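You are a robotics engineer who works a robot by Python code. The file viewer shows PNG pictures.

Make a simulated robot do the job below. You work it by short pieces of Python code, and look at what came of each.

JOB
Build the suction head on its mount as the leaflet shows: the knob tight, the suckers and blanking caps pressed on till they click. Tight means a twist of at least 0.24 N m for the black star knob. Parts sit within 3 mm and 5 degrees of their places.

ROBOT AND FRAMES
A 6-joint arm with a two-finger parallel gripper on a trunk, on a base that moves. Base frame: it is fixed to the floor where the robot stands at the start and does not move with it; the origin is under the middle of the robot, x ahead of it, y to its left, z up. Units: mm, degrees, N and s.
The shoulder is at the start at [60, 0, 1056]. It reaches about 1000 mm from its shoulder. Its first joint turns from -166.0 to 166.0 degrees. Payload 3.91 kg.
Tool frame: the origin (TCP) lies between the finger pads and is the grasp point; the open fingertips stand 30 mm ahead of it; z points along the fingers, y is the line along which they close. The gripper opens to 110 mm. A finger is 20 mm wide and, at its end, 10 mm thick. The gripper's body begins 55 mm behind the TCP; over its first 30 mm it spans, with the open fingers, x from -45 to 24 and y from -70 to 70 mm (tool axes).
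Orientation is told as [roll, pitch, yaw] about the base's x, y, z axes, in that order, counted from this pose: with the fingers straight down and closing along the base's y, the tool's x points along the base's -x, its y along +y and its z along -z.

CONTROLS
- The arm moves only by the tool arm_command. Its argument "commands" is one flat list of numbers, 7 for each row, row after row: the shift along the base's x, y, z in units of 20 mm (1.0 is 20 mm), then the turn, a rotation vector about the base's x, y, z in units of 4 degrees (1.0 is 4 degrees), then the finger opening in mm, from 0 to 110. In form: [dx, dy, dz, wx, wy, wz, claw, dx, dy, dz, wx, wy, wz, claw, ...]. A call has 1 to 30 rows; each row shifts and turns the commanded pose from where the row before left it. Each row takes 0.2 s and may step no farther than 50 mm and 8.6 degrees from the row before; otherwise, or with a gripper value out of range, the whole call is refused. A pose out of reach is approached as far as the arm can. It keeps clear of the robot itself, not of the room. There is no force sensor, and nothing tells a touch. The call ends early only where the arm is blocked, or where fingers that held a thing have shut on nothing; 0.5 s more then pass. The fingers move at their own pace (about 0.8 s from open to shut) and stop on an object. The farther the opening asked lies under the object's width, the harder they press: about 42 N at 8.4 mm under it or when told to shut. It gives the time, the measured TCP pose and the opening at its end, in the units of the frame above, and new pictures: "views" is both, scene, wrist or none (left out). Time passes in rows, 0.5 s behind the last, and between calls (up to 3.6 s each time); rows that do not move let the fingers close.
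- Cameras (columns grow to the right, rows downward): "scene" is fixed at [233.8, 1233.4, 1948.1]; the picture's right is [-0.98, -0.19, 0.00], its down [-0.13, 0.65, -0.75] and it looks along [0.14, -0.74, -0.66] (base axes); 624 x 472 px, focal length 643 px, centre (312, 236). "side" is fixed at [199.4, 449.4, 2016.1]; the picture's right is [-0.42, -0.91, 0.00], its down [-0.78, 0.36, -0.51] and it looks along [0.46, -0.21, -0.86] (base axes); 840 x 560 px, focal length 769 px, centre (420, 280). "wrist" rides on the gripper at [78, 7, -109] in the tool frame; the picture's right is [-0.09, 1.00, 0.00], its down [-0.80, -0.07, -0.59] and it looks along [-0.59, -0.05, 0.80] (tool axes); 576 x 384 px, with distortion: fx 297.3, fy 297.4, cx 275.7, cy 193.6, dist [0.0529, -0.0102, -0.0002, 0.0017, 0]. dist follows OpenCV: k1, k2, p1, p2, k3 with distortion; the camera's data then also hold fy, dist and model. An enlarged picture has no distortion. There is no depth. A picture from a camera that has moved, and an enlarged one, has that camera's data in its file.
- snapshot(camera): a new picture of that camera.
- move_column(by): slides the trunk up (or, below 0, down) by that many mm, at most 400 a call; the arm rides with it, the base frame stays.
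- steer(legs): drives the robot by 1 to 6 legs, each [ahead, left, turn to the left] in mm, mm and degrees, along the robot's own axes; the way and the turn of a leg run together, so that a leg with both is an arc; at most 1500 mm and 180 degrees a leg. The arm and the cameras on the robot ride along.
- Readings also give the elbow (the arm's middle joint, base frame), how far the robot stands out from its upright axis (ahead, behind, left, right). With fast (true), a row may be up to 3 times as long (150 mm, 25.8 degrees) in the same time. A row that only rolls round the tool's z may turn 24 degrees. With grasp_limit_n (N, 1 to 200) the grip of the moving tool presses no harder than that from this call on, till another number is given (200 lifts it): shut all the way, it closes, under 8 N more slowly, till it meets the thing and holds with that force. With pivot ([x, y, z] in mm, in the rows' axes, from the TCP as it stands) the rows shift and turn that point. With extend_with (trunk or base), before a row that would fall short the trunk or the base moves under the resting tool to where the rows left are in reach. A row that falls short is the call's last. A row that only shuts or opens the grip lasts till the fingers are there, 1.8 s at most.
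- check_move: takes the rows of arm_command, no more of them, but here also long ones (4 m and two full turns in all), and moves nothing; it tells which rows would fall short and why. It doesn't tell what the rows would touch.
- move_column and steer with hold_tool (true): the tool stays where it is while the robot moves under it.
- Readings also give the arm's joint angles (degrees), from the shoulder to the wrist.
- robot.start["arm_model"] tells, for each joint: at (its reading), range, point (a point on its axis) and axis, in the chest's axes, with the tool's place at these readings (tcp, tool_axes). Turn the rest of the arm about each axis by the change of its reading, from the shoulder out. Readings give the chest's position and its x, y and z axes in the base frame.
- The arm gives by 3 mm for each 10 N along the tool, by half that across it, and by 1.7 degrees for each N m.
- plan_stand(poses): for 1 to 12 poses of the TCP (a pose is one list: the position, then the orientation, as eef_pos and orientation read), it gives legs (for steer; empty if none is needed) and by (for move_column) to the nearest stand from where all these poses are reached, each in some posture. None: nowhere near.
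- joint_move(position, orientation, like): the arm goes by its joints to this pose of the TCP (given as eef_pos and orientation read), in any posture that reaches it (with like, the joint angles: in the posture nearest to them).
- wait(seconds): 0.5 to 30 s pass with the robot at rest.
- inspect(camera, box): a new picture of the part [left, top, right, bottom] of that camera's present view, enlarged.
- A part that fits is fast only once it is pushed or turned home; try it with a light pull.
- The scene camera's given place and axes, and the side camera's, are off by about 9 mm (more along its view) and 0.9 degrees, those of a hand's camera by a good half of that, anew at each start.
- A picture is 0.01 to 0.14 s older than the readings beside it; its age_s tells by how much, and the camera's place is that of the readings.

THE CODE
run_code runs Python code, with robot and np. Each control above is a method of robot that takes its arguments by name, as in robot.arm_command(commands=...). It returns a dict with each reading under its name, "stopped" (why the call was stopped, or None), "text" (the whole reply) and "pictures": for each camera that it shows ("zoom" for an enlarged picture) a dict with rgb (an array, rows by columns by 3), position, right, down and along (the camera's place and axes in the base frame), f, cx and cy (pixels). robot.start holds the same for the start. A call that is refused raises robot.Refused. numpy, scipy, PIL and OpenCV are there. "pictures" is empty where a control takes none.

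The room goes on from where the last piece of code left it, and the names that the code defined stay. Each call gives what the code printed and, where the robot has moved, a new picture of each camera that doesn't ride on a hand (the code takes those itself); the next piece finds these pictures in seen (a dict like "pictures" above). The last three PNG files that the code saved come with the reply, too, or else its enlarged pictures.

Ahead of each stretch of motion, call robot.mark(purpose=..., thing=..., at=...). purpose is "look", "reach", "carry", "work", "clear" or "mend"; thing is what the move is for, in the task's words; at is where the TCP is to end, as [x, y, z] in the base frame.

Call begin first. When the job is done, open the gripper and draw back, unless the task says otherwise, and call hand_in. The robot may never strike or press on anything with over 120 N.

Request:
begin()

```text
The code runs in /workdir/runs/start0.
time_s: 0.0
eef_pos: [-27.5, 440.6, 1209.1]
orientation: [-0.1, 0.0, 0.0]
width: 110.0
joint angles: [-109.5, 18.0, 0.0, 74.5, 0.0, 87.5, 109.5]
elbow: [34.5, 77.0, 1483.0]
trunk travel left (down, up): [-471.0, 69.0]
robot x, y, heading: [0.6, -1.6, 0.2]
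stands out: [280.0, 280.0, 511.0, 280.0]
chest position: [-1.0, 1.2, 1056.1]
chest axes: [[1.0, 0.0, 0.0008], [0.0, 1.0, -0.0012], [-0.0008, 0.0012, 1.0]]
at 0 s; pictures: scene, side
```

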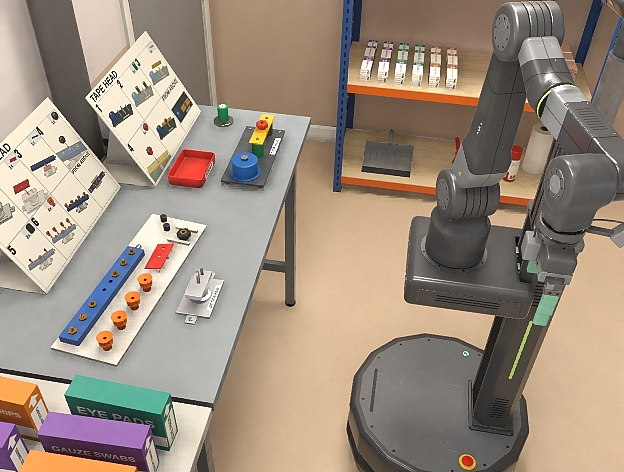

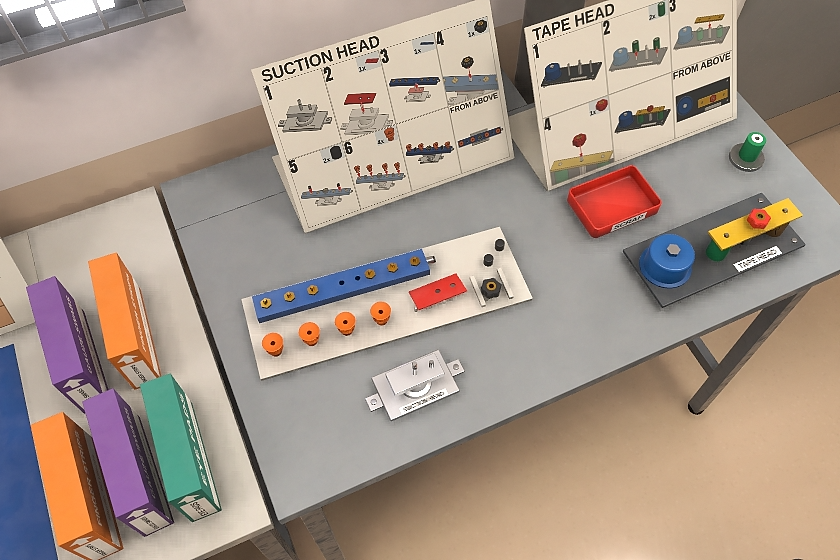

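```python
print(robot.start.keys())
print(robot.start['arm_model'])
print(robot.start['text'])
from PIL import Image
def save(p,name):
    Image.fromarray(np.asarray(p['rgb']).astype('uint8')).save(name)
r=robot.inspect(camera='side',box=[250,0,520,235]); save(r['pictures']['zoom'],'a.png'); print({k:(v if k!='rgb' else v.shape) for k,v in r['pictures']['zoom'].items()})
r=robot.inspect(camera='side',box=[265,45,395,145]); save(r['pictures']['zoom'],'b.png')
r=robot.inspect(camera='side',box=[380,15,510,115]); save(r['pictures']['zoom'],'c.png')
```

```text
dict_keys(['stopped', 'text', 'time_s', 'eef_pos', 'orientation', 'width', 'joint angles', 'elbow', 'trunk travel left (down, up)', 'robot x, y, heading', 'stands out', 'chest position', 'chest axes', 'pictures', 'arm_model'])
{'at': [-109.48, 18.0, 0.0, 74.52, -0.01, 87.47, 109.48], 'range': [[-164.0, 164.0], [-84.0, 118.0], [0.0, 0.0], [2.0, 152.0], [-164.0, 164.0], [-115.0, 115.0], [-172.0, 172.0]], 'point': [[60.7, -1.1, -179.9], [60.9, -1.3, 0.1], [47.7, 36.1, 122.8], [32.8, 78.6, 424.6], [-4.9, 185.1, 369.7], [-25.1, 437.4, 359.3], [-25.1, 437.5, 289.3]], 'axis': [[-0.0008, 0.0012, -1.0], [-0.9428, -0.3335, 0.0004], [0.0, 0.0, 0.0], [-0.9428, -0.3335, 0.0004], [-0.3332, 0.9419, -0.0425], [-0.9428, -0.3335, 0.0003], [-0.0008, 0.0014, -1.0]], 'slides': [False, False, False, False, False, False, False], 'tcp': [-25.2, 437.7, 154.3], 'tool_axes': [[-1.0, 0.0, 0.0008], [0.0, 1.0, 0.0014], [-0.0008, 0.0014, -1.0]]}
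time_s: 0.0
eef_pos: [-27.5, 440.6, 1209.1]
orientation: [-0.1, 0.0, 0.0]
width: 110.0
joint angles: [-109.5, 18.0, 0.0, 74.5, 0.0, 87.5, 109.5]
elbow: [34.5, 77.0, 1483.0]
trunk travel left (down, up): [-471.0, 69.0]
robot x, y, heading: [0.6, -1.6, 0.2]
stands out: [280.0, 280.0, 511.0, 280.0]
chest position: [-1.0, 1.2, 1056.1]
chest axes: [[1.0, 0.0, 0.0008], [0.0, 1.0, -0.0012], [-0.0008, 0.0012, 1.0]]
{'position': array([ 199.4,  449.4, 2016.1]), 'right': array([-0.4209, -0.9071,  0.    ]), 'down': array([-0.7816,  0.3626, -0.5075]), 'along': array([ 0.4604, -0.2136, -0.8617]), 'f': 1833.2, 'cx': 503.4, 'cy': 667.2, 'age_s': 0.096, 'rgb': (560, 840, 3)}
at 0 s; pictures: a.png, b.png, c.png
```

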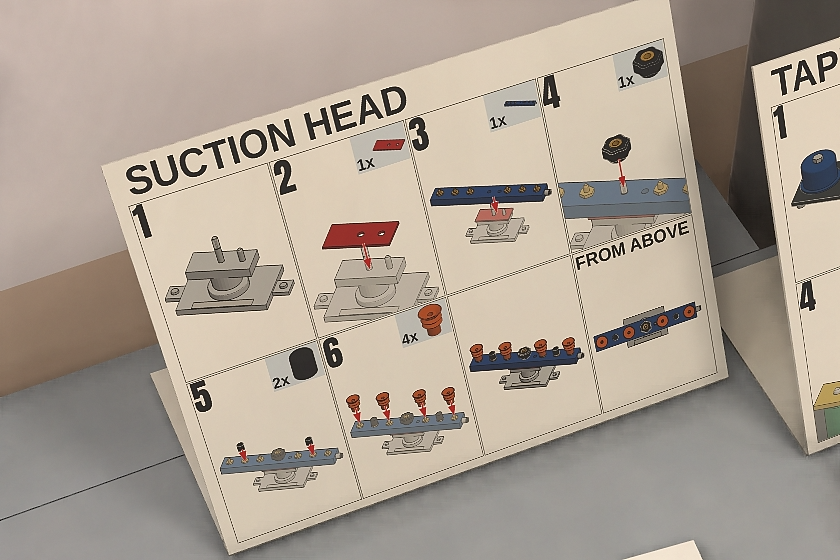

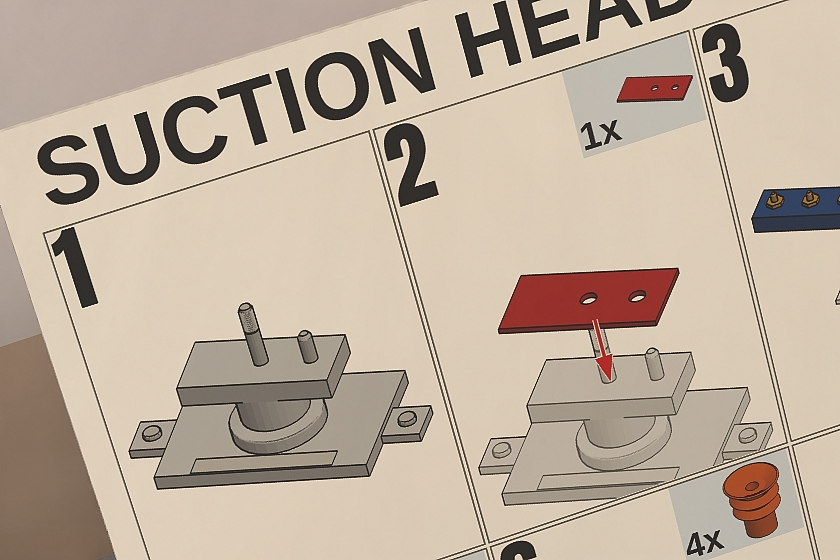

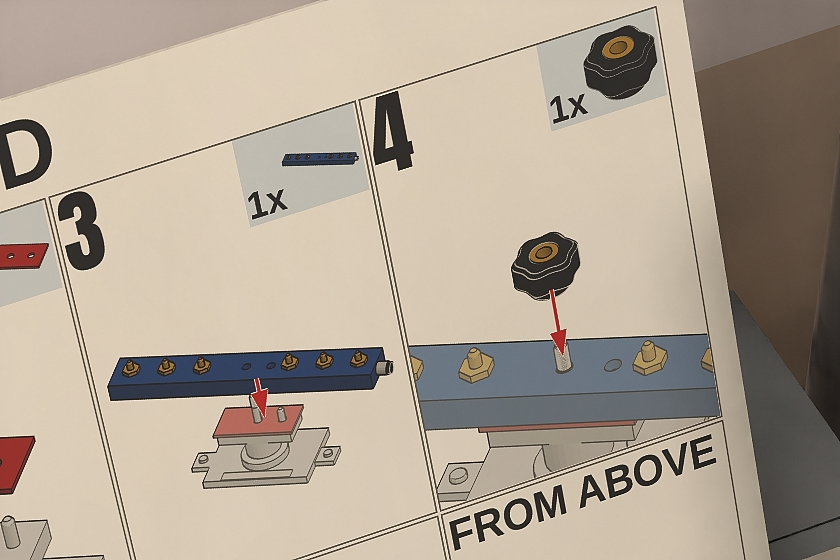

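```python
r=robot.inspect(camera='side',box=[285,135,415,225]); save(r['pictures']['zoom'],'a.png')
r=robot.inspect(camera='side',box=[395,100,515,180]); save(r['pictures']['zoom'],'b.png')
r=robot.inspect(camera='side',box=[235,215,545,425]); save(r['pictures']['zoom'],'c.png')
```

```text
at 0 s; pictures: a.png, b.png, c.png
```

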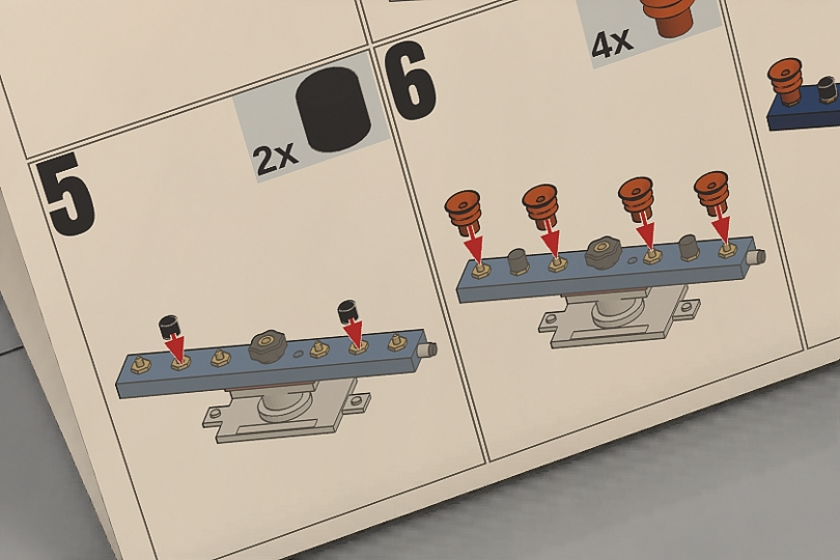

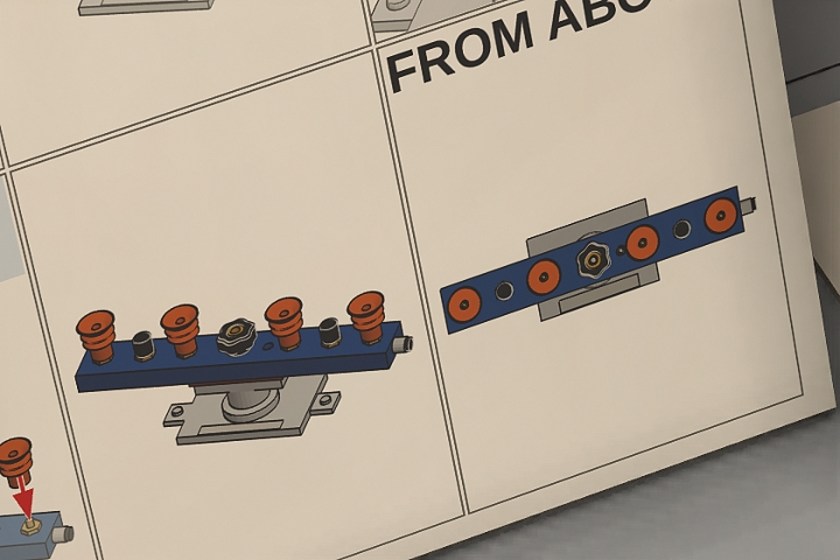

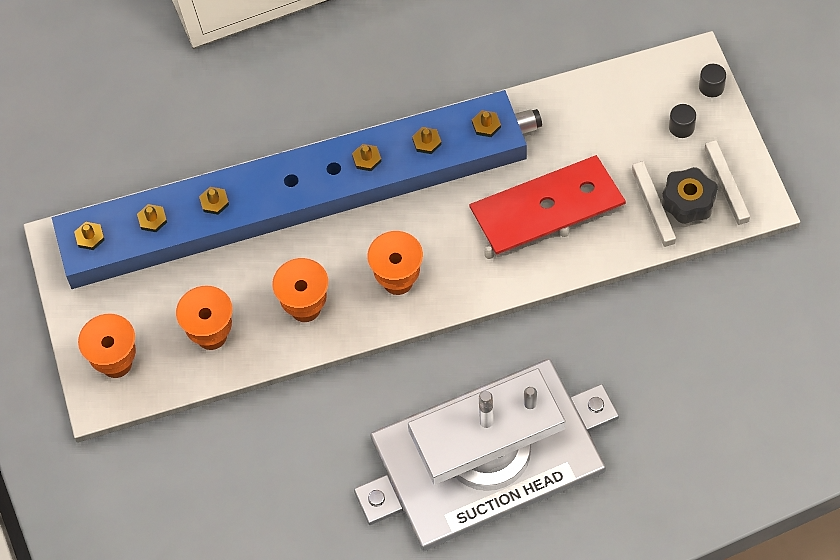

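```python
Z={}
def zoom(cam,box,name):
    r=robot.inspect(camera=cam,box=box); p=r['pictures']['zoom']; Z[name]=p; save(p,name+'.png'); return p
zoom('side',[400,230,540,323],'s1')
zoom('side',[350,335,490,428],'s2')
zoom('scene',[130,200,234,279],'c1')
```

```text
at 0 s; pictures: s1.png, s2.png, c1.png
```

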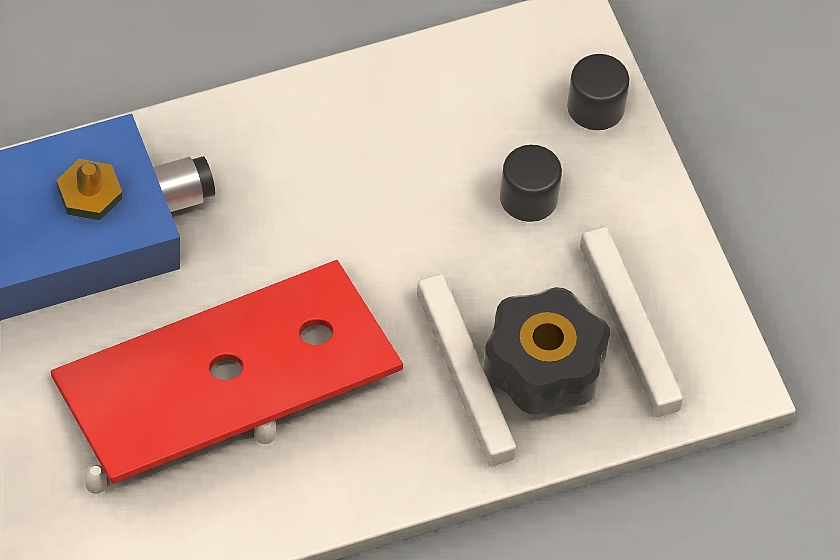

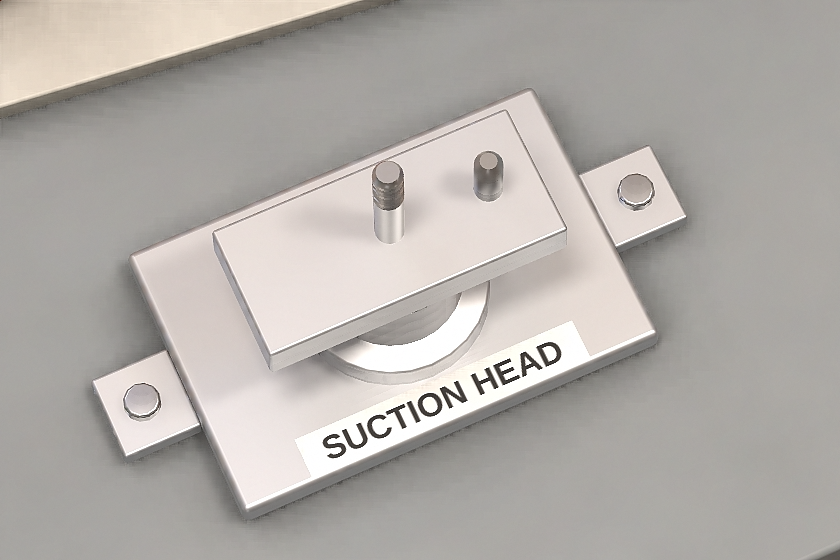

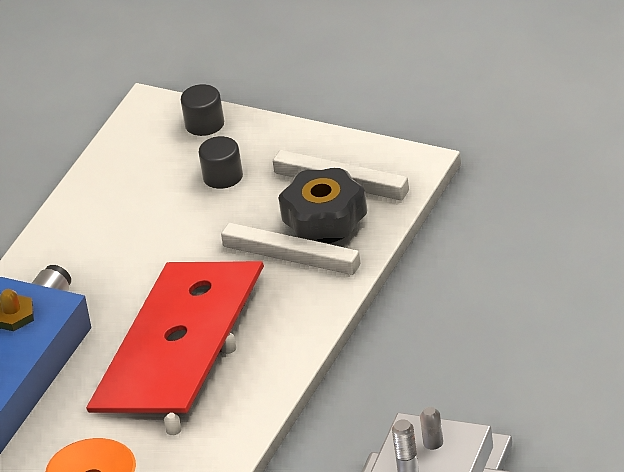

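```python
zoom('scene',[150,255,254,334],'c2')
zoom('scene',[45,235,185,365],'c3')
zoom('side',[240,240,440,373],'s3')
```

```text
at 0 s; pictures: c2.png, c3.png, s3.png
```

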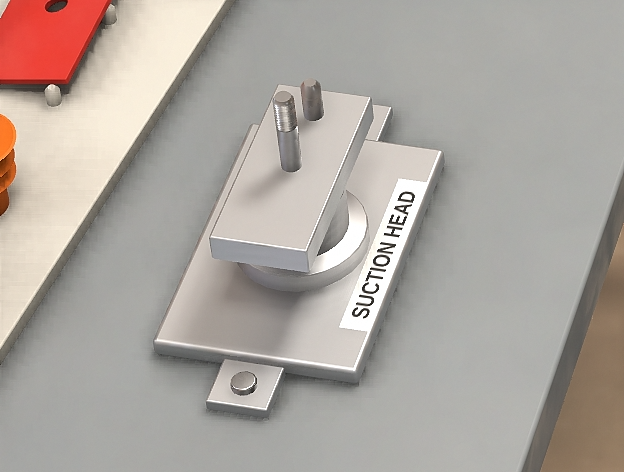

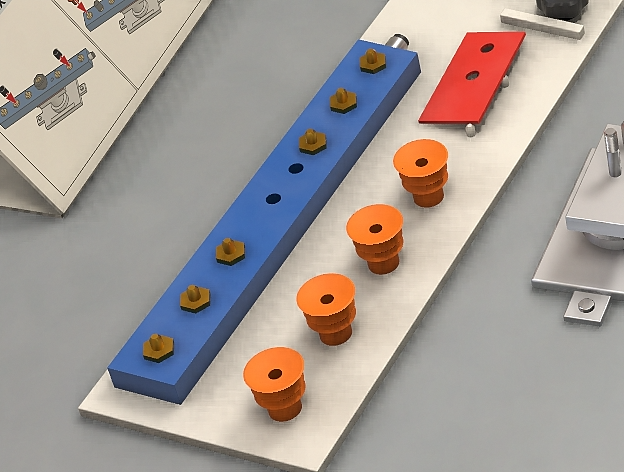

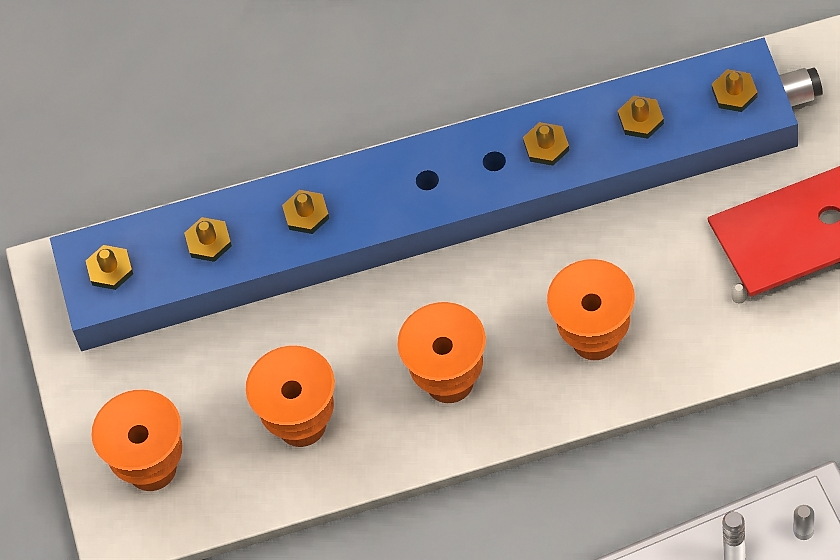

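```python
def ray(p,u,v):
    d=np.array(p['along'])+np.array(p['right'])*(u-p['cx'])/p['f']+np.array(p['down'])*(v-p['cy'])/p['f']
    return np.array(p['position'],float), d/np.linalg.norm(d)
def tri(rays):
    A=np.zeros((3,3));b=np.zeros(3)
    for o,d in rays:
        M=np.eye(3)-np.outer(d,d);A+=M;b+=M@o
    x=np.linalg.solve(A,b)
    return x,[float(np.linalg.norm(np.cross(x-o,d))) for o,d in rays]
pts={
'cap1':[('s1',600,76),('c1',201,97)],
'cap2':[('s1',532,167),('c1',219,148)],
'knob':[('s1',548,337),('c1',321,190)],
'g_h0':[('s1',226,367),('c1',176,333)],
'g_h1':[('s1',316,332),('c1',200,288)],
'g_FL':[('s1',52,371),('c1',87,408)],
'g_NL':[('s1',113,479),('c1',190,409)],
'g_FR':[('s1',338,260),('c1',166,262)],
'g_NR':[('s1',403,365),('c1',263,262)],
'tray_NR':[('s1',795,410),('c1',461,152)],
'stud':[('s2',389,172),('c2',284,97)],
'studb':[('s2',389,232),('c2',291,164)],
'pin':[('s2',489,161),('c2',311,84)],
'm_FL':[('s2',213,233),('c2',210,237)],
'm_NL':[('s2',270,357),('c2',308,251)],
'm_NR':[('s2',567,229),('c2',372,98)],
'm_FR':[('s2',507,110),('c2',279,85)],
'boltL':[('s2',142,399),('c2',244,381)],
'n1':[('s3',107,254),('c3',156,337)],
'n2':[('s3',206,225),('c3',193,287)],
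'n3':[('s3',305,197),('c3',229,241)],
'n4':[('s3',546,130),('c3',311,132)],
'n5':[('s3',641,103),('c3',342,91)],
'n6':[('s3',735,77),('c3',371,51)],
'b_h0':[('s3',427,180),('c3',273,199)],
'b_h1':[('s3',494,161),('c3',296,168)],
'b_FL':[('s3',51,238),('c3',108,369)],
'b_NL':[('s3',74,330),('c3',177,385)],
'b_NLb':[('s3',81,351),('c3',181,404)],
'b_NR':[('s3',797,125),('c3',417,53)],
'b_FR':[('s3',765,38),('c3',358,40)],
'su1':[('s3',136.5,430),('c3',274.5,370)],
'su2':[('s3',290,386),('c3',326,296)],
'su3':[('s3',442,342),('c3',375,226)],
'su4':[('s3',591,298),('c3',420.5,159)],
'tray_FL':[('s3',6,249),('c3',78,408)],
}
P={}
for k,v in pts.items():
    x,e=tri([ray(Z[n],a,b) for n,a,b in v]);P[k]=x;print(k,x.round(1),np.round(e,1))
```

```text
cap1 [870.5 -17.5 822.6] [20. 20.]
cap2 [847.9  18.4 825.8] [19.9 19.9]
knob [789.2  44.6 833.2] [20.2 20.2]
g_h0 [825.1 133.1 822.1] [19.4 19.4]
g_h1 [825.7 102.9 820.7] [19.7 19.7]
g_FL [847.3 180.1 818.4] [19. 19.]
g_NL [800.5 181.3 828.3] [18.3 18.3]
g_FR [849.3  83.7 814.5] [20.1 20.1]
g_NR [802.7  85.4 824.5] [19.9 19.9]
tray_NR [747.6 -19.3 808.9] [20.8 20.8]
stud [677.5 244.9 904. ] [17.6 17.6]
studb [677.6 245.7 867.7] [18.8 18.8]
pin [678.6 215.  882.1] [18.1 18.1]
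m_FL [696.5 289.  867.6] [18. 18.]
m_NL [656.7 289.8 869.1] [18. 18.]
m_NR [659.2 200.8 864.3] [18.7 18.7]
m_FR [698.7 200.  863.1] [18.7 18.7]
boltL [677.4 320.6 824.3] [18. 18.]
n1 [914.8 421.  854. ] [16.4 16.4]
n2 [910.9 379.1 853.9] [16.6 16.6]
n3 [907.7 336.7 851.3] [16.7 16.7]
n4 [898.6 231.6 847.8] [17.7 17.7]
n5 [895.  189.1 846.5] [17.9 17.9]
n6 [891.2 146.9 845.8] [18.7 18.7]
b_h0 [903.3 285.3 837.4] [17.9 17.9]
b_h1 [900.3 255.8 837.3] [18.1 18.1]
b_FL [940.6 439.5 839.8] [16.5 16.5]
b_NL [892.7 444.8 842.7] [15.9 15.9]
b_NLb [893.5 445.3 824.8] [16.9 16.9]
b_NR [866.1 129.5 832.5] [19.4 19.4]
b_FR [913.9 122.4 829.9] [19.3 19.3]
su1 [828.8 436.8 862. ] [16.3 16.3]
su2 [823.6 374.2 859.3] [17. 17.]
su3 [818.2 311.  856.6] [17.4 17.4]
su4 [812.8 247.7 855.1] [18.1 18.1]
tray_FL [954.8 458.5 822.2] [16.9 16.9]
at 0 s; pictures: none, as the robot has not moved
```

```python
r=robot.snapshot(camera='wrist'); W0=r['pictures']['wrist']; save(W0,'w0.png'); print({k:(v if k!='rgb' else v.shape) for k,v in W0.items()}); print(r['text'])
zoom('scene',[484,200,624,340],'cg0')
zoom('scene',[330,190,624,472],'cb0')
```

```text
{'position': array([-105.4,  447.3, 1317.2]), 'right': array([ 8.91e-02,  9.96e-01, -6.00e-04]), 'down': array([ 0.7993, -0.0711,  0.5966]), 'along': array([ 0.5942, -0.0537, -0.8025]), 'f': 297.3, 'cx': 275.7, 'cy': 193.6, 'fy': 297.4, 'dist': array([ 0.0529, -0.0102, -0.0002,  0.0017,  0.    ]), 'model': 'radial', 'age_s': 0.046, 'rgb': (384, 576, 3)}
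taken
at 0 s; pictures: w0.png, cg0.png, cb0.png
```

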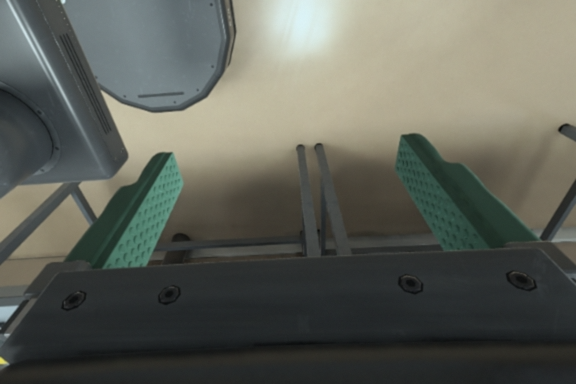

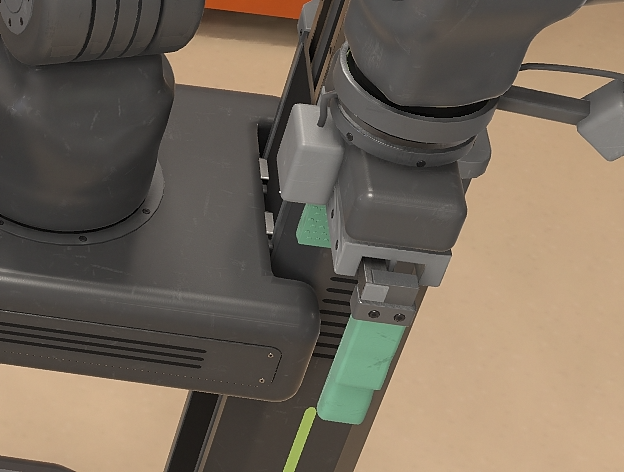

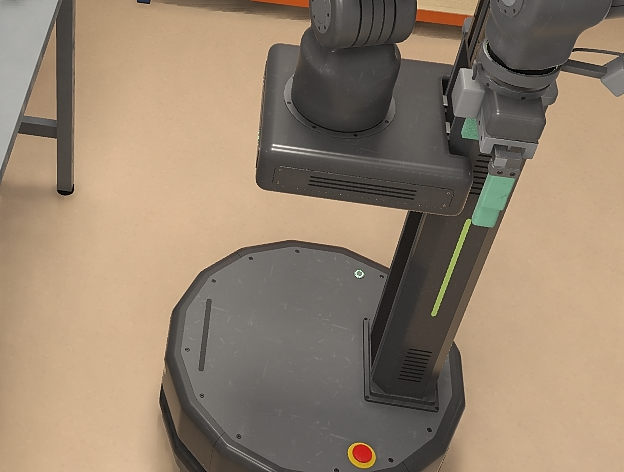

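```python
def onz(p,u,v,z):
    o,d=ray(p,u,v); return o+d*(z-o[2])/d[2]
S=robot.start['pictures']
print(S.keys())
for u,v in [(280,521),(560,385),(838,252)]: print(onz(S['side'],u,v,805).round())
for u,v in [(213,405),(260,262),(310,118)]: print(onz(S['scene'],u,v,805).round())
print('leg',onz(S['scene'],290,305,0).round(),onz(S['side'],696,411,0).round())
print(robot.plan_stand(poses=[[903,285,850,0,0,90],[829,437,860,0,0,90],[870,-17,845,0,0,90],[677,245,900,0,0,90],[903,285,1000,0,0,90],[829,437,1000,0,0,90]]))
zoom('side',[402,262,482,315],'s4')
zoom('scene',[135,236,185,274],'c4')
```

```text
dict_keys(['scene', 'wrist', 'side'])
[546. 527. 805.]
[560.  21. 805.]
[ 573. -584.  805.]
[582. 517. 805.]
[593.  82. 805.]
[ 603. -639.  805.]
leg [ 662. -505.    0.] [ 574. -566.    0.]
{'stopped': None, 'text': 'legs: [[300.0, 75.0, 0.0]]\nby: 0.0', 'legs': [[300.0, 75.0, 0.0]], 'by': 0.0, 'pictures': {}}
at 0 s; pictures: scene, side, s4.png, c4.png
```

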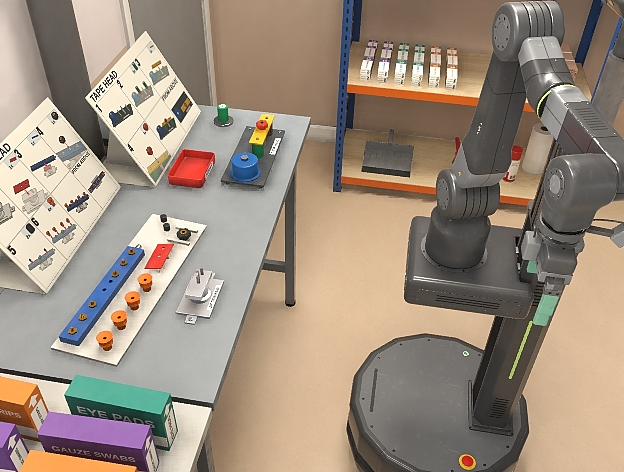

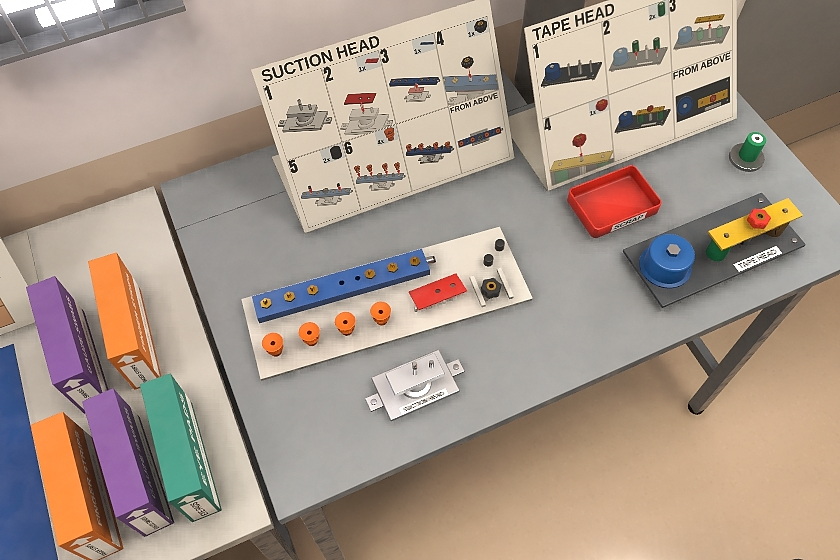

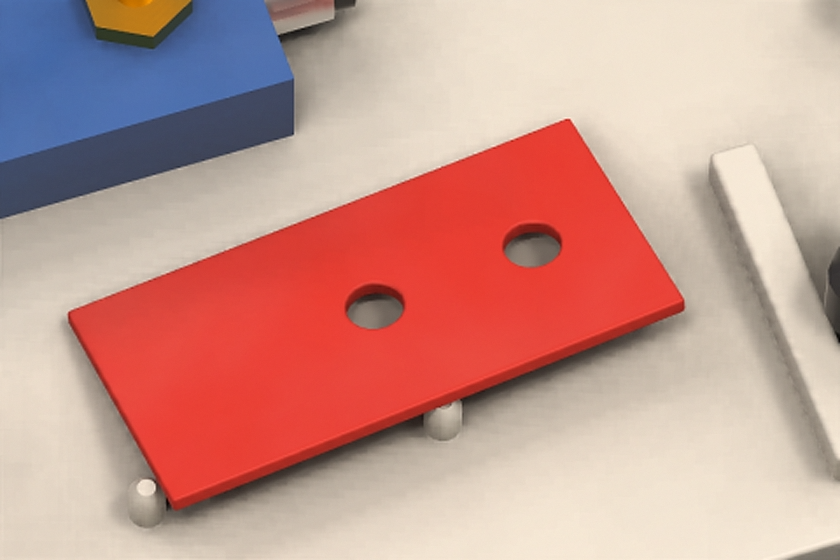

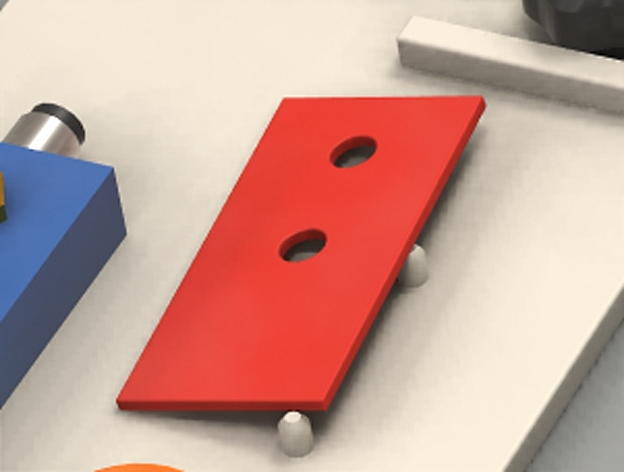

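```python
p=zoom('wrist',[80,135,230,275],'wfL0'); print({k:(v if k!='rgb' else v.shape) for k,v in p.items()})
p=zoom('wrist',[370,120,520,260],'wfR0'); print({k:(v if k!='rgb' else v.shape) for k,v in p.items()})
p=zoom('scene',[515,280,575,330],'cf0')
```

```text
{'position': array([-105.4,  447.3, 1317.2]), 'right': array([ 8.91e-02,  9.96e-01, -6.00e-04]), 'down': array([ 0.7993, -0.0711,  0.5966]), 'along': array([ 0.5942, -0.0537, -0.8025]), 'f': 818.6, 'cx': 615.5, 'cy': 160.8, 'age_s': 0.046, 'rgb': (384, 576, 3)}
{'position': array([-105.4,  447.3, 1317.2]), 'right': array([ 8.91e-02,  9.96e-01, -6.00e-04]), 'down': array([ 0.7993, -0.0711,  0.5966]), 'along': array([ 0.5942, -0.0537, -0.8025]), 'f': 822.9, 'cx': -168.5, 'cy': 201.7, 'age_s': 0.046, 'rgb': (384, 576, 3)}
at 0 s; pictures: wfL0.png, wfR0.png, cf0.png
```

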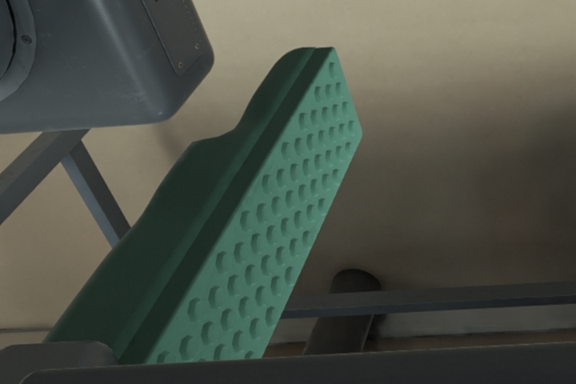

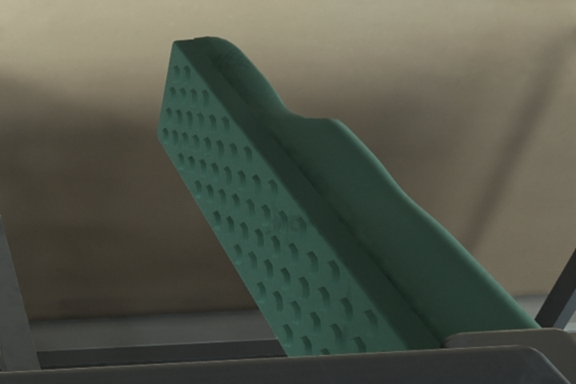

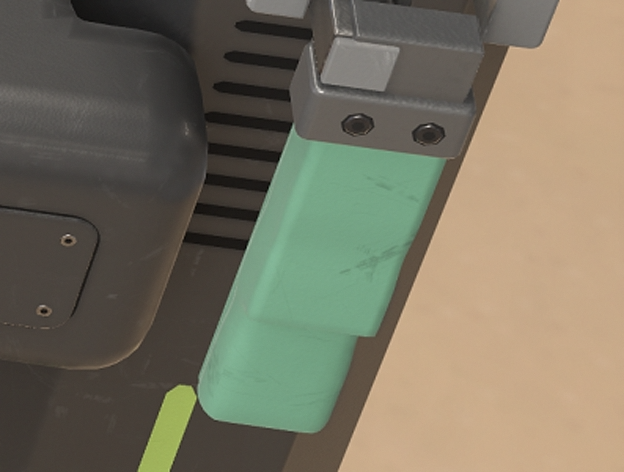

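```python
from scipy.spatial.transform import Rotation as Rot
import cv2
R0=np.diag([-1.,1,-1])
def Rtool(o): return Rot.from_euler('xyz',o,degrees=True).as_matrix()@R0
state=dict(pos=np.array(robot.start['eef_pos']),ori=np.array(robot.start['orientation']),w=robot.start['width'],id=0)
def zoom(cam,box,name,sc=None):
    r=robot.inspect(camera=cam,box=[int(round(b)) for b in box]); p=r['pictures']['zoom']; p['cam']=cam; p['state']=dict(state); Z[name]=p
    if sc is None: sc=2 if cam=='wrist' else 1
    p['sc']=sc
    im=Image.fromarray(np.asarray(p['rgb']).astype('uint8'))
    if sc!=1: im=im.resize((im.width*sc,im.height*sc),Image.BICUBIC)
    im.save(name+'.png'); return p
for k,p in Z.items():
    p['cam']={'s':'side','c':'scene','w':'wrist'}[k[0]]; p['state']=dict(state); p['sc']=1
Rt=Rtool(state['ori'])
print(Rt.T@(W0['position']-state['pos']), Rt.T@W0['right'],Rt.T@W0['down'],Rt.T@W0['along'])
def proj0(p,X):
    d=np.array(X)-p['position']; return np.array([p['cx']+p['f']*(d@p['right'])/(d@p['along']),p['cy']+p['f']*(d@p['down'])/(d@p['along'])])
a=zoom('wrist',[120,140,216,204],'wfL1'); b=zoom('wrist',[365,125,461,189],'wfR1')
for p,y in((a,-55),(b,55)):
    for x in (10,-10): print(proj0(p,state['pos']+Rt@[x,y,30])*2)
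for x in (10,-10): print(proj0(Z['cf0'],state['pos']+Rt@[x,65,30]))
```

```text
[  77.9           6.5113198  -108.11152905] [-0.0891      0.99599953 -0.00113835] [-0.7993     -0.07214115 -0.596475  ] [-0.5942     -0.05229929  0.8025925 ]
[577.94776843  93.76286031]
[708.02020033 477.02216584]
[254.54384629  58.18806449]
[197.4831864  472.46369143]
[553.01914166 427.93902569]
[428.02197889 410.46964914]
at 0 s; pictures: wfL1.png, wfR1.png
```

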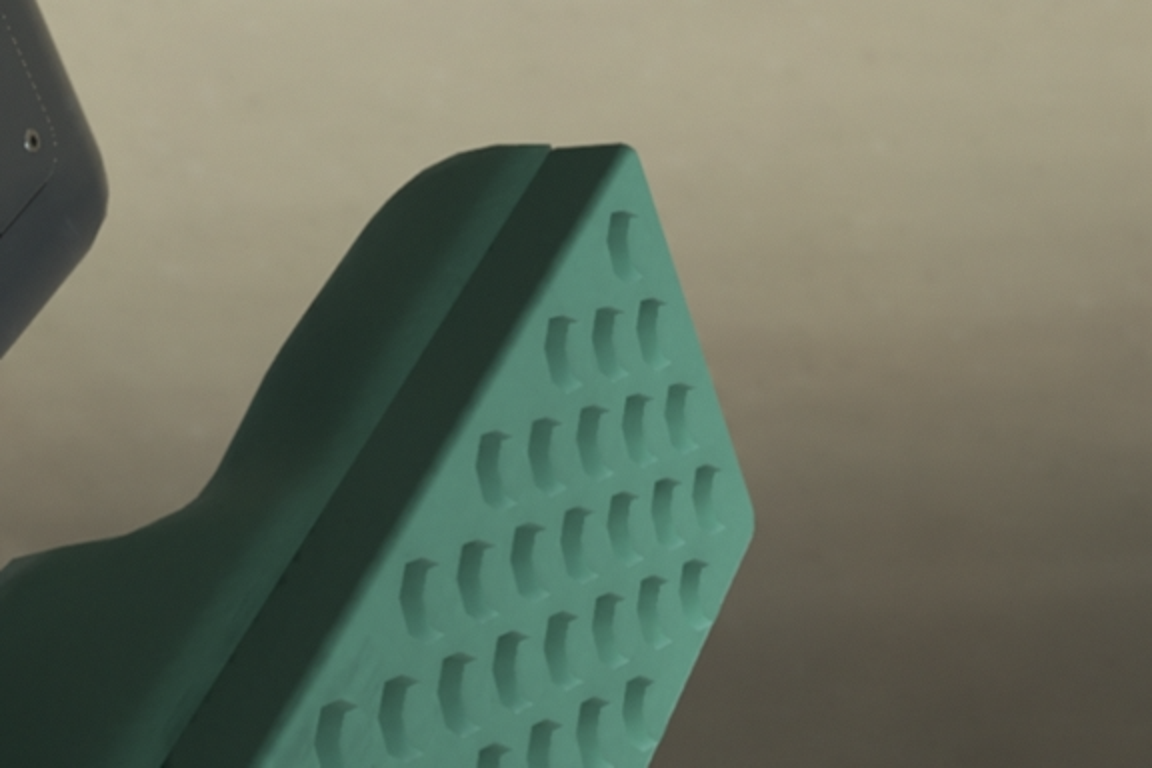

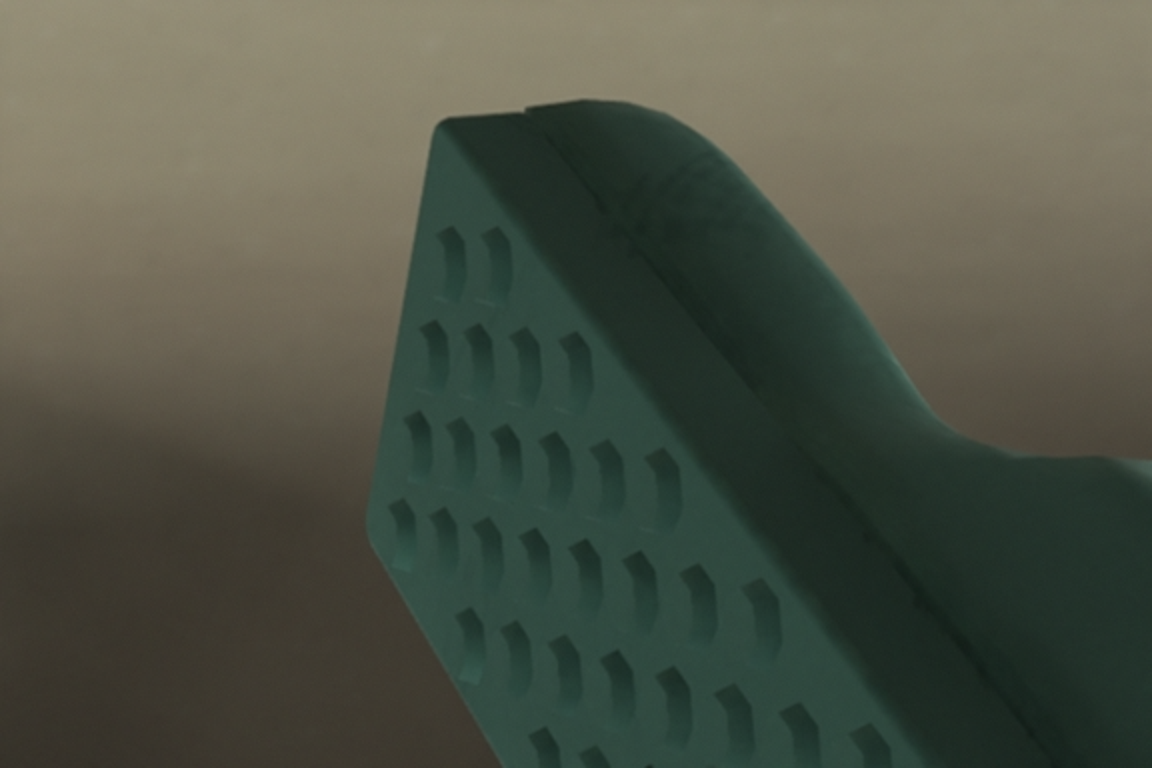

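```python
LOG=[]
def upd(r):
    state.update(pos=np.array(r['eef_pos'],float),ori=np.array(r['orientation'],float),w=r['width'],id=state['id']+1,j=r.get('joint angles'),chest=r.get('chest position'))
    LOG.append(dict(state)); 
    print('t',r['time_s'],'pos',r['eef_pos'],'ori',r['orientation'],'w',r['width'],'stopped',r['stopped'],'j',r.get('joint angles'),'chest',r.get('chest position'))
robot.mark(purpose='reach',thing='red gasket',at=[222,550,1209])
r=robot.steer(legs=[[250,110,0]]); upd(r); print(r['text'])
p=robot.snapshot(camera='wrist')['pictures']['wrist']; Rt=Rtool(state['ori'])
print(Rt.T@(p['position']-state['pos']), Rt.T@p['right'],Rt.T@p['down'],Rt.T@p['along'])
```

```text
t 2.2 pos [222.1, 550.1, 1209.3] ori [-0.1, 0.0, 0.0] w 110.0 stopped None j [-109.5, 18.0, 0.0, 74.5, 0.0, 87.5, 109.5] chest [247.1, 110.5, 1056.7]
time_s: 2.2
eef_pos: [222.1, 550.1, 1209.3]
orientation: [-0.1, 0.0, 0.0]
width: 110.0
joint angles: [-109.5, 18.0, 0.0, 74.5, 0.0, 87.5, 109.5]
elbow: [278.9, 189.1, 1482.0]
trunk travel left (down, up): [-471.0, 69.0]
robot x, y, heading: [248.8, 111.9, 0.0]
stands out: [280.0, 280.0, 511.0, 280.0]
chest position: [247.1, 110.5, 1056.7]
chest axes: [[1.0, 0.0002, 0.0007], [-0.0002, 1.0, -0.0013], [-0.0007, 0.0013, 1.0]]
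[  79.5           7.40887497 -109.51309772] [-0.0879      0.99610337  0.00106147] [-0.7998     -0.06994063 -0.59617884] [-0.5938     -0.05319877  0.80289407]
at 2 s; pictures: scene, side
```

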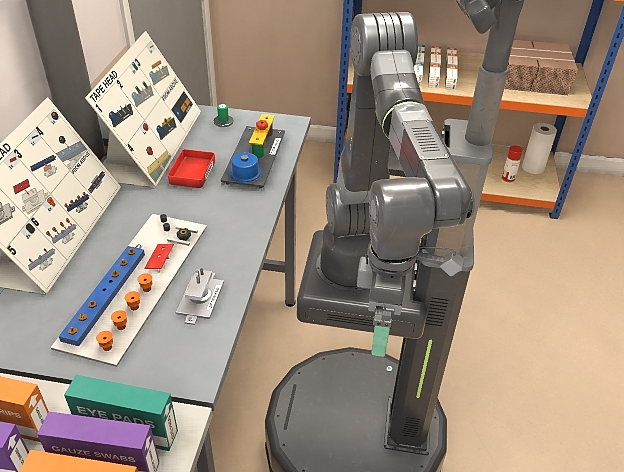

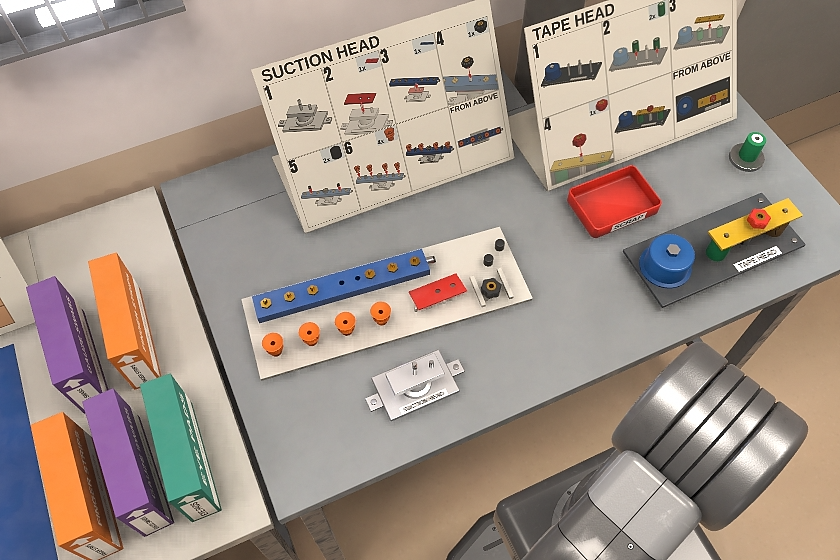

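```python
zoom('scene',[350,310,410,360],'cf1')
cmd=dict(pos=np.array([222.1,550.1,1209.3]),R=Rot.from_euler('xyz',[-0.08,0.04,0],degrees=True),w=110.)
def E(o): return Rot.from_euler('xyz',o,degrees=True)
def mkrows(ps,Rs,ws):
    rows=[];p=cmd['pos'];R=cmd['R']
    for q,Q,w in zip(ps,Rs,ws):
        rows+=list((np.array(q)-p)/20)+list(np.degrees((Q*R.inv()).as_rotvec())/4)+[float(w)]
        p=np.array(q);R=Q
    return [float(x) for x in rows]
def send(ps,Rs,ws,check=False,**kw):
    rows=mkrows(ps,Rs,ws)
    if check: return robot.check_move(commands=rows)['text']
    r=robot.arm_command(commands=rows,**kw)
    cmd.update(pos=np.array(ps[-1],float),R=Rs[-1],w=ws[-1])
    state['cmdpos']=cmd['pos'].copy(); state['cmdR']=cmd['R']
    p=robot.snapshot(camera='wrist')['pictures']['wrist']; state['wcam']={k:v for k,v in p.items() if k!='rgb'}
    global WP; WP=p
    upd(r)
    print('  cmd',cmd['pos'].round(1),cmd['R'].as_euler('xyz',degrees=True).round(2),'read-cmd',(state['pos']-cmd['pos']).round(1),'cam-cmd',(p['position']-Rtool(state['ori'])@[78.3,7,-108.8]-cmd['pos']).round(1))
    if r['stopped']: print(r['text'])
    return r
def seg(p0,R0_,w0,p1,R1,w1,v=40,om=7.5,n=None):
    p0=np.array(p0,float);p1=np.array(p1,float); rv=(R1*R0_.inv()).as_rotvec()
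    if n is None: n=max(1,int(np.ceil(1.3*max(np.linalg.norm(p1-p0)/v,np.degrees(np.linalg.norm(rv))/om))))
    t=np.arange(1,n+1)/n; s=t-0.3*np.sin(2*np.pi*t)/(2*np.pi)
    return [p0+(p1-p0)*a for a in s],[Rot.from_rotvec(rv*a)*R0_ for a in s],[w1]*n
def goto(p=None,o=None,w=None,v=40,om=7.5,n=None,**kw):
    p=cmd['pos'] if p is None else p; R=cmd['R'] if o is None else (o if isinstance(o,Rot) else E(o)); w=cmd['w'] if w is None else w
    return send(*seg(cmd['pos'],cmd['R'],cmd['w'],p,R,w,v,om,n),**kw)
print(goto([660,245,1010],[0,0,0],check=True))
robot.mark(purpose='reach',thing='red gasket',at=[660,245,1010])
r=goto([660,245,1010],[0,0,0],v=45)
def wsave(name='w.png'):
    Image.fromarray(WP['rgb'].astype('uint8')).resize((1152,768),Image.BICUBIC).save(name)
wsave()
```

```text
every row is in reach
t 6.5 pos [659.6, 244.1, 1009.6] ori [-0.1, 0.1, 0.0] w 110.0 stopped None j [-30.9, 22.1, 0.0, 105.3, -0.1, 52.6, 30.9] chest [249.2, 110.5, 1056.0]
  cmd [ 660.  245. 1010.] [-0.  0.  0.] read-cmd [-0.4 -0.9 -0.4] cam-cmd [ 1.  -0.9 -1. ]
at 7 s; pictures: scene, side, cf1.png, w.png
```

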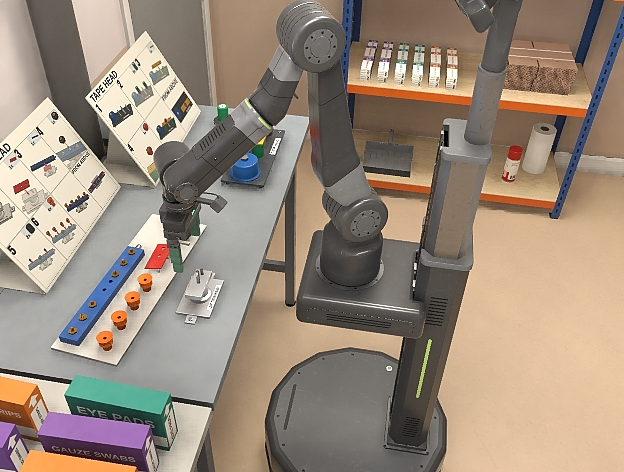

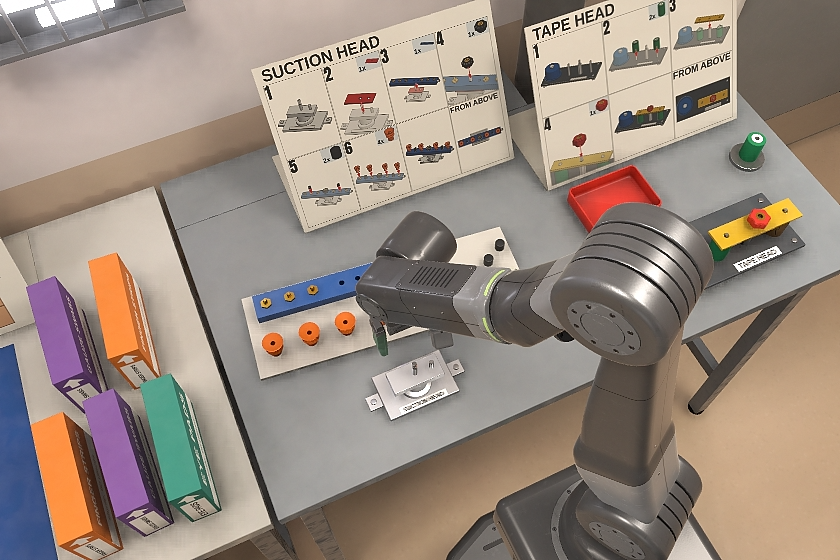

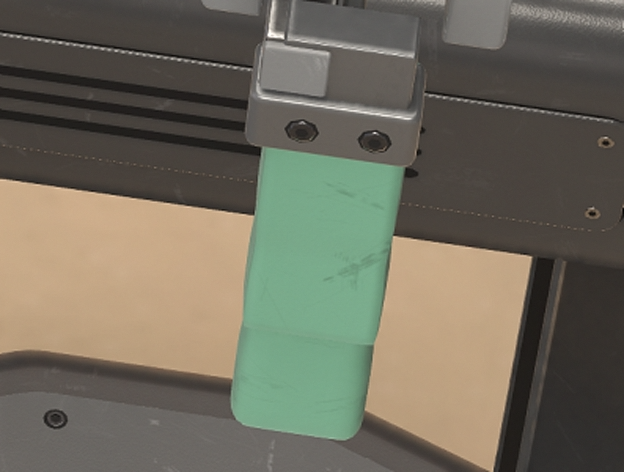

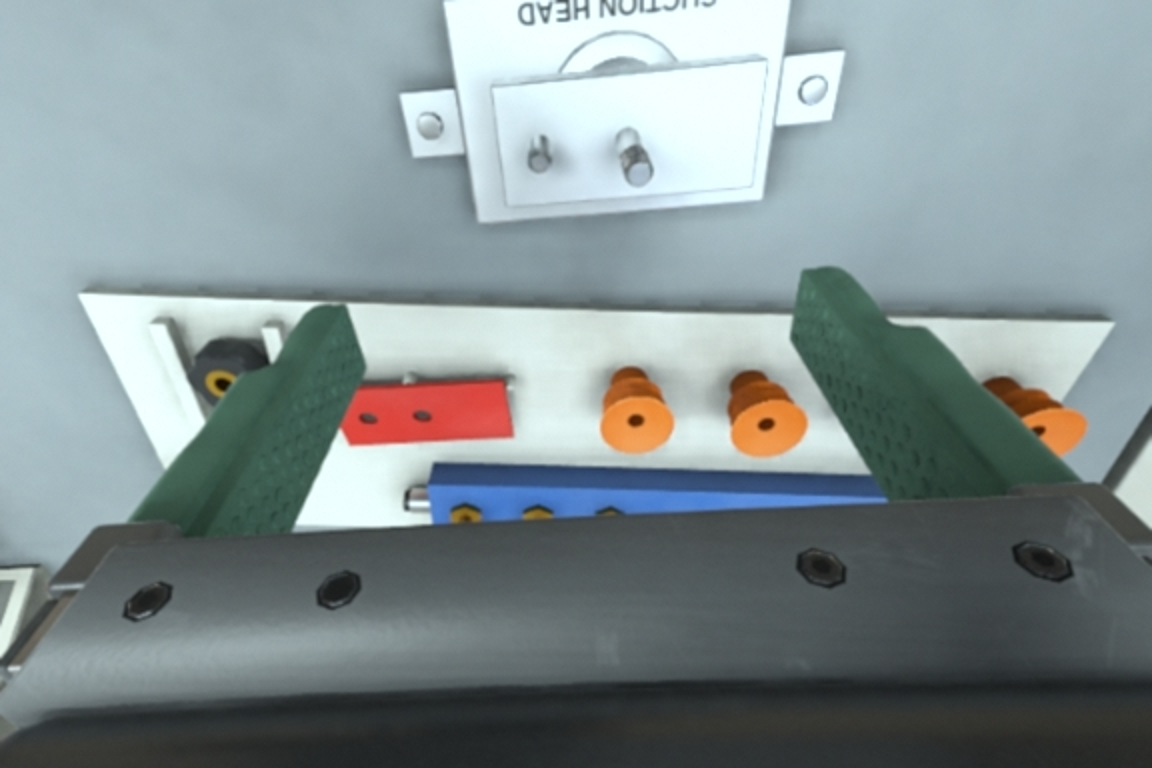

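```python
zoom('wrist',[235,15,395,120],'A1')
zoom('wrist',[160,165,280,245],'A2')
zoom('wrist',[290,165,410,245],'A3')
```

```text
at 7 s; pictures: A1.png, A2.png, A3.png
```

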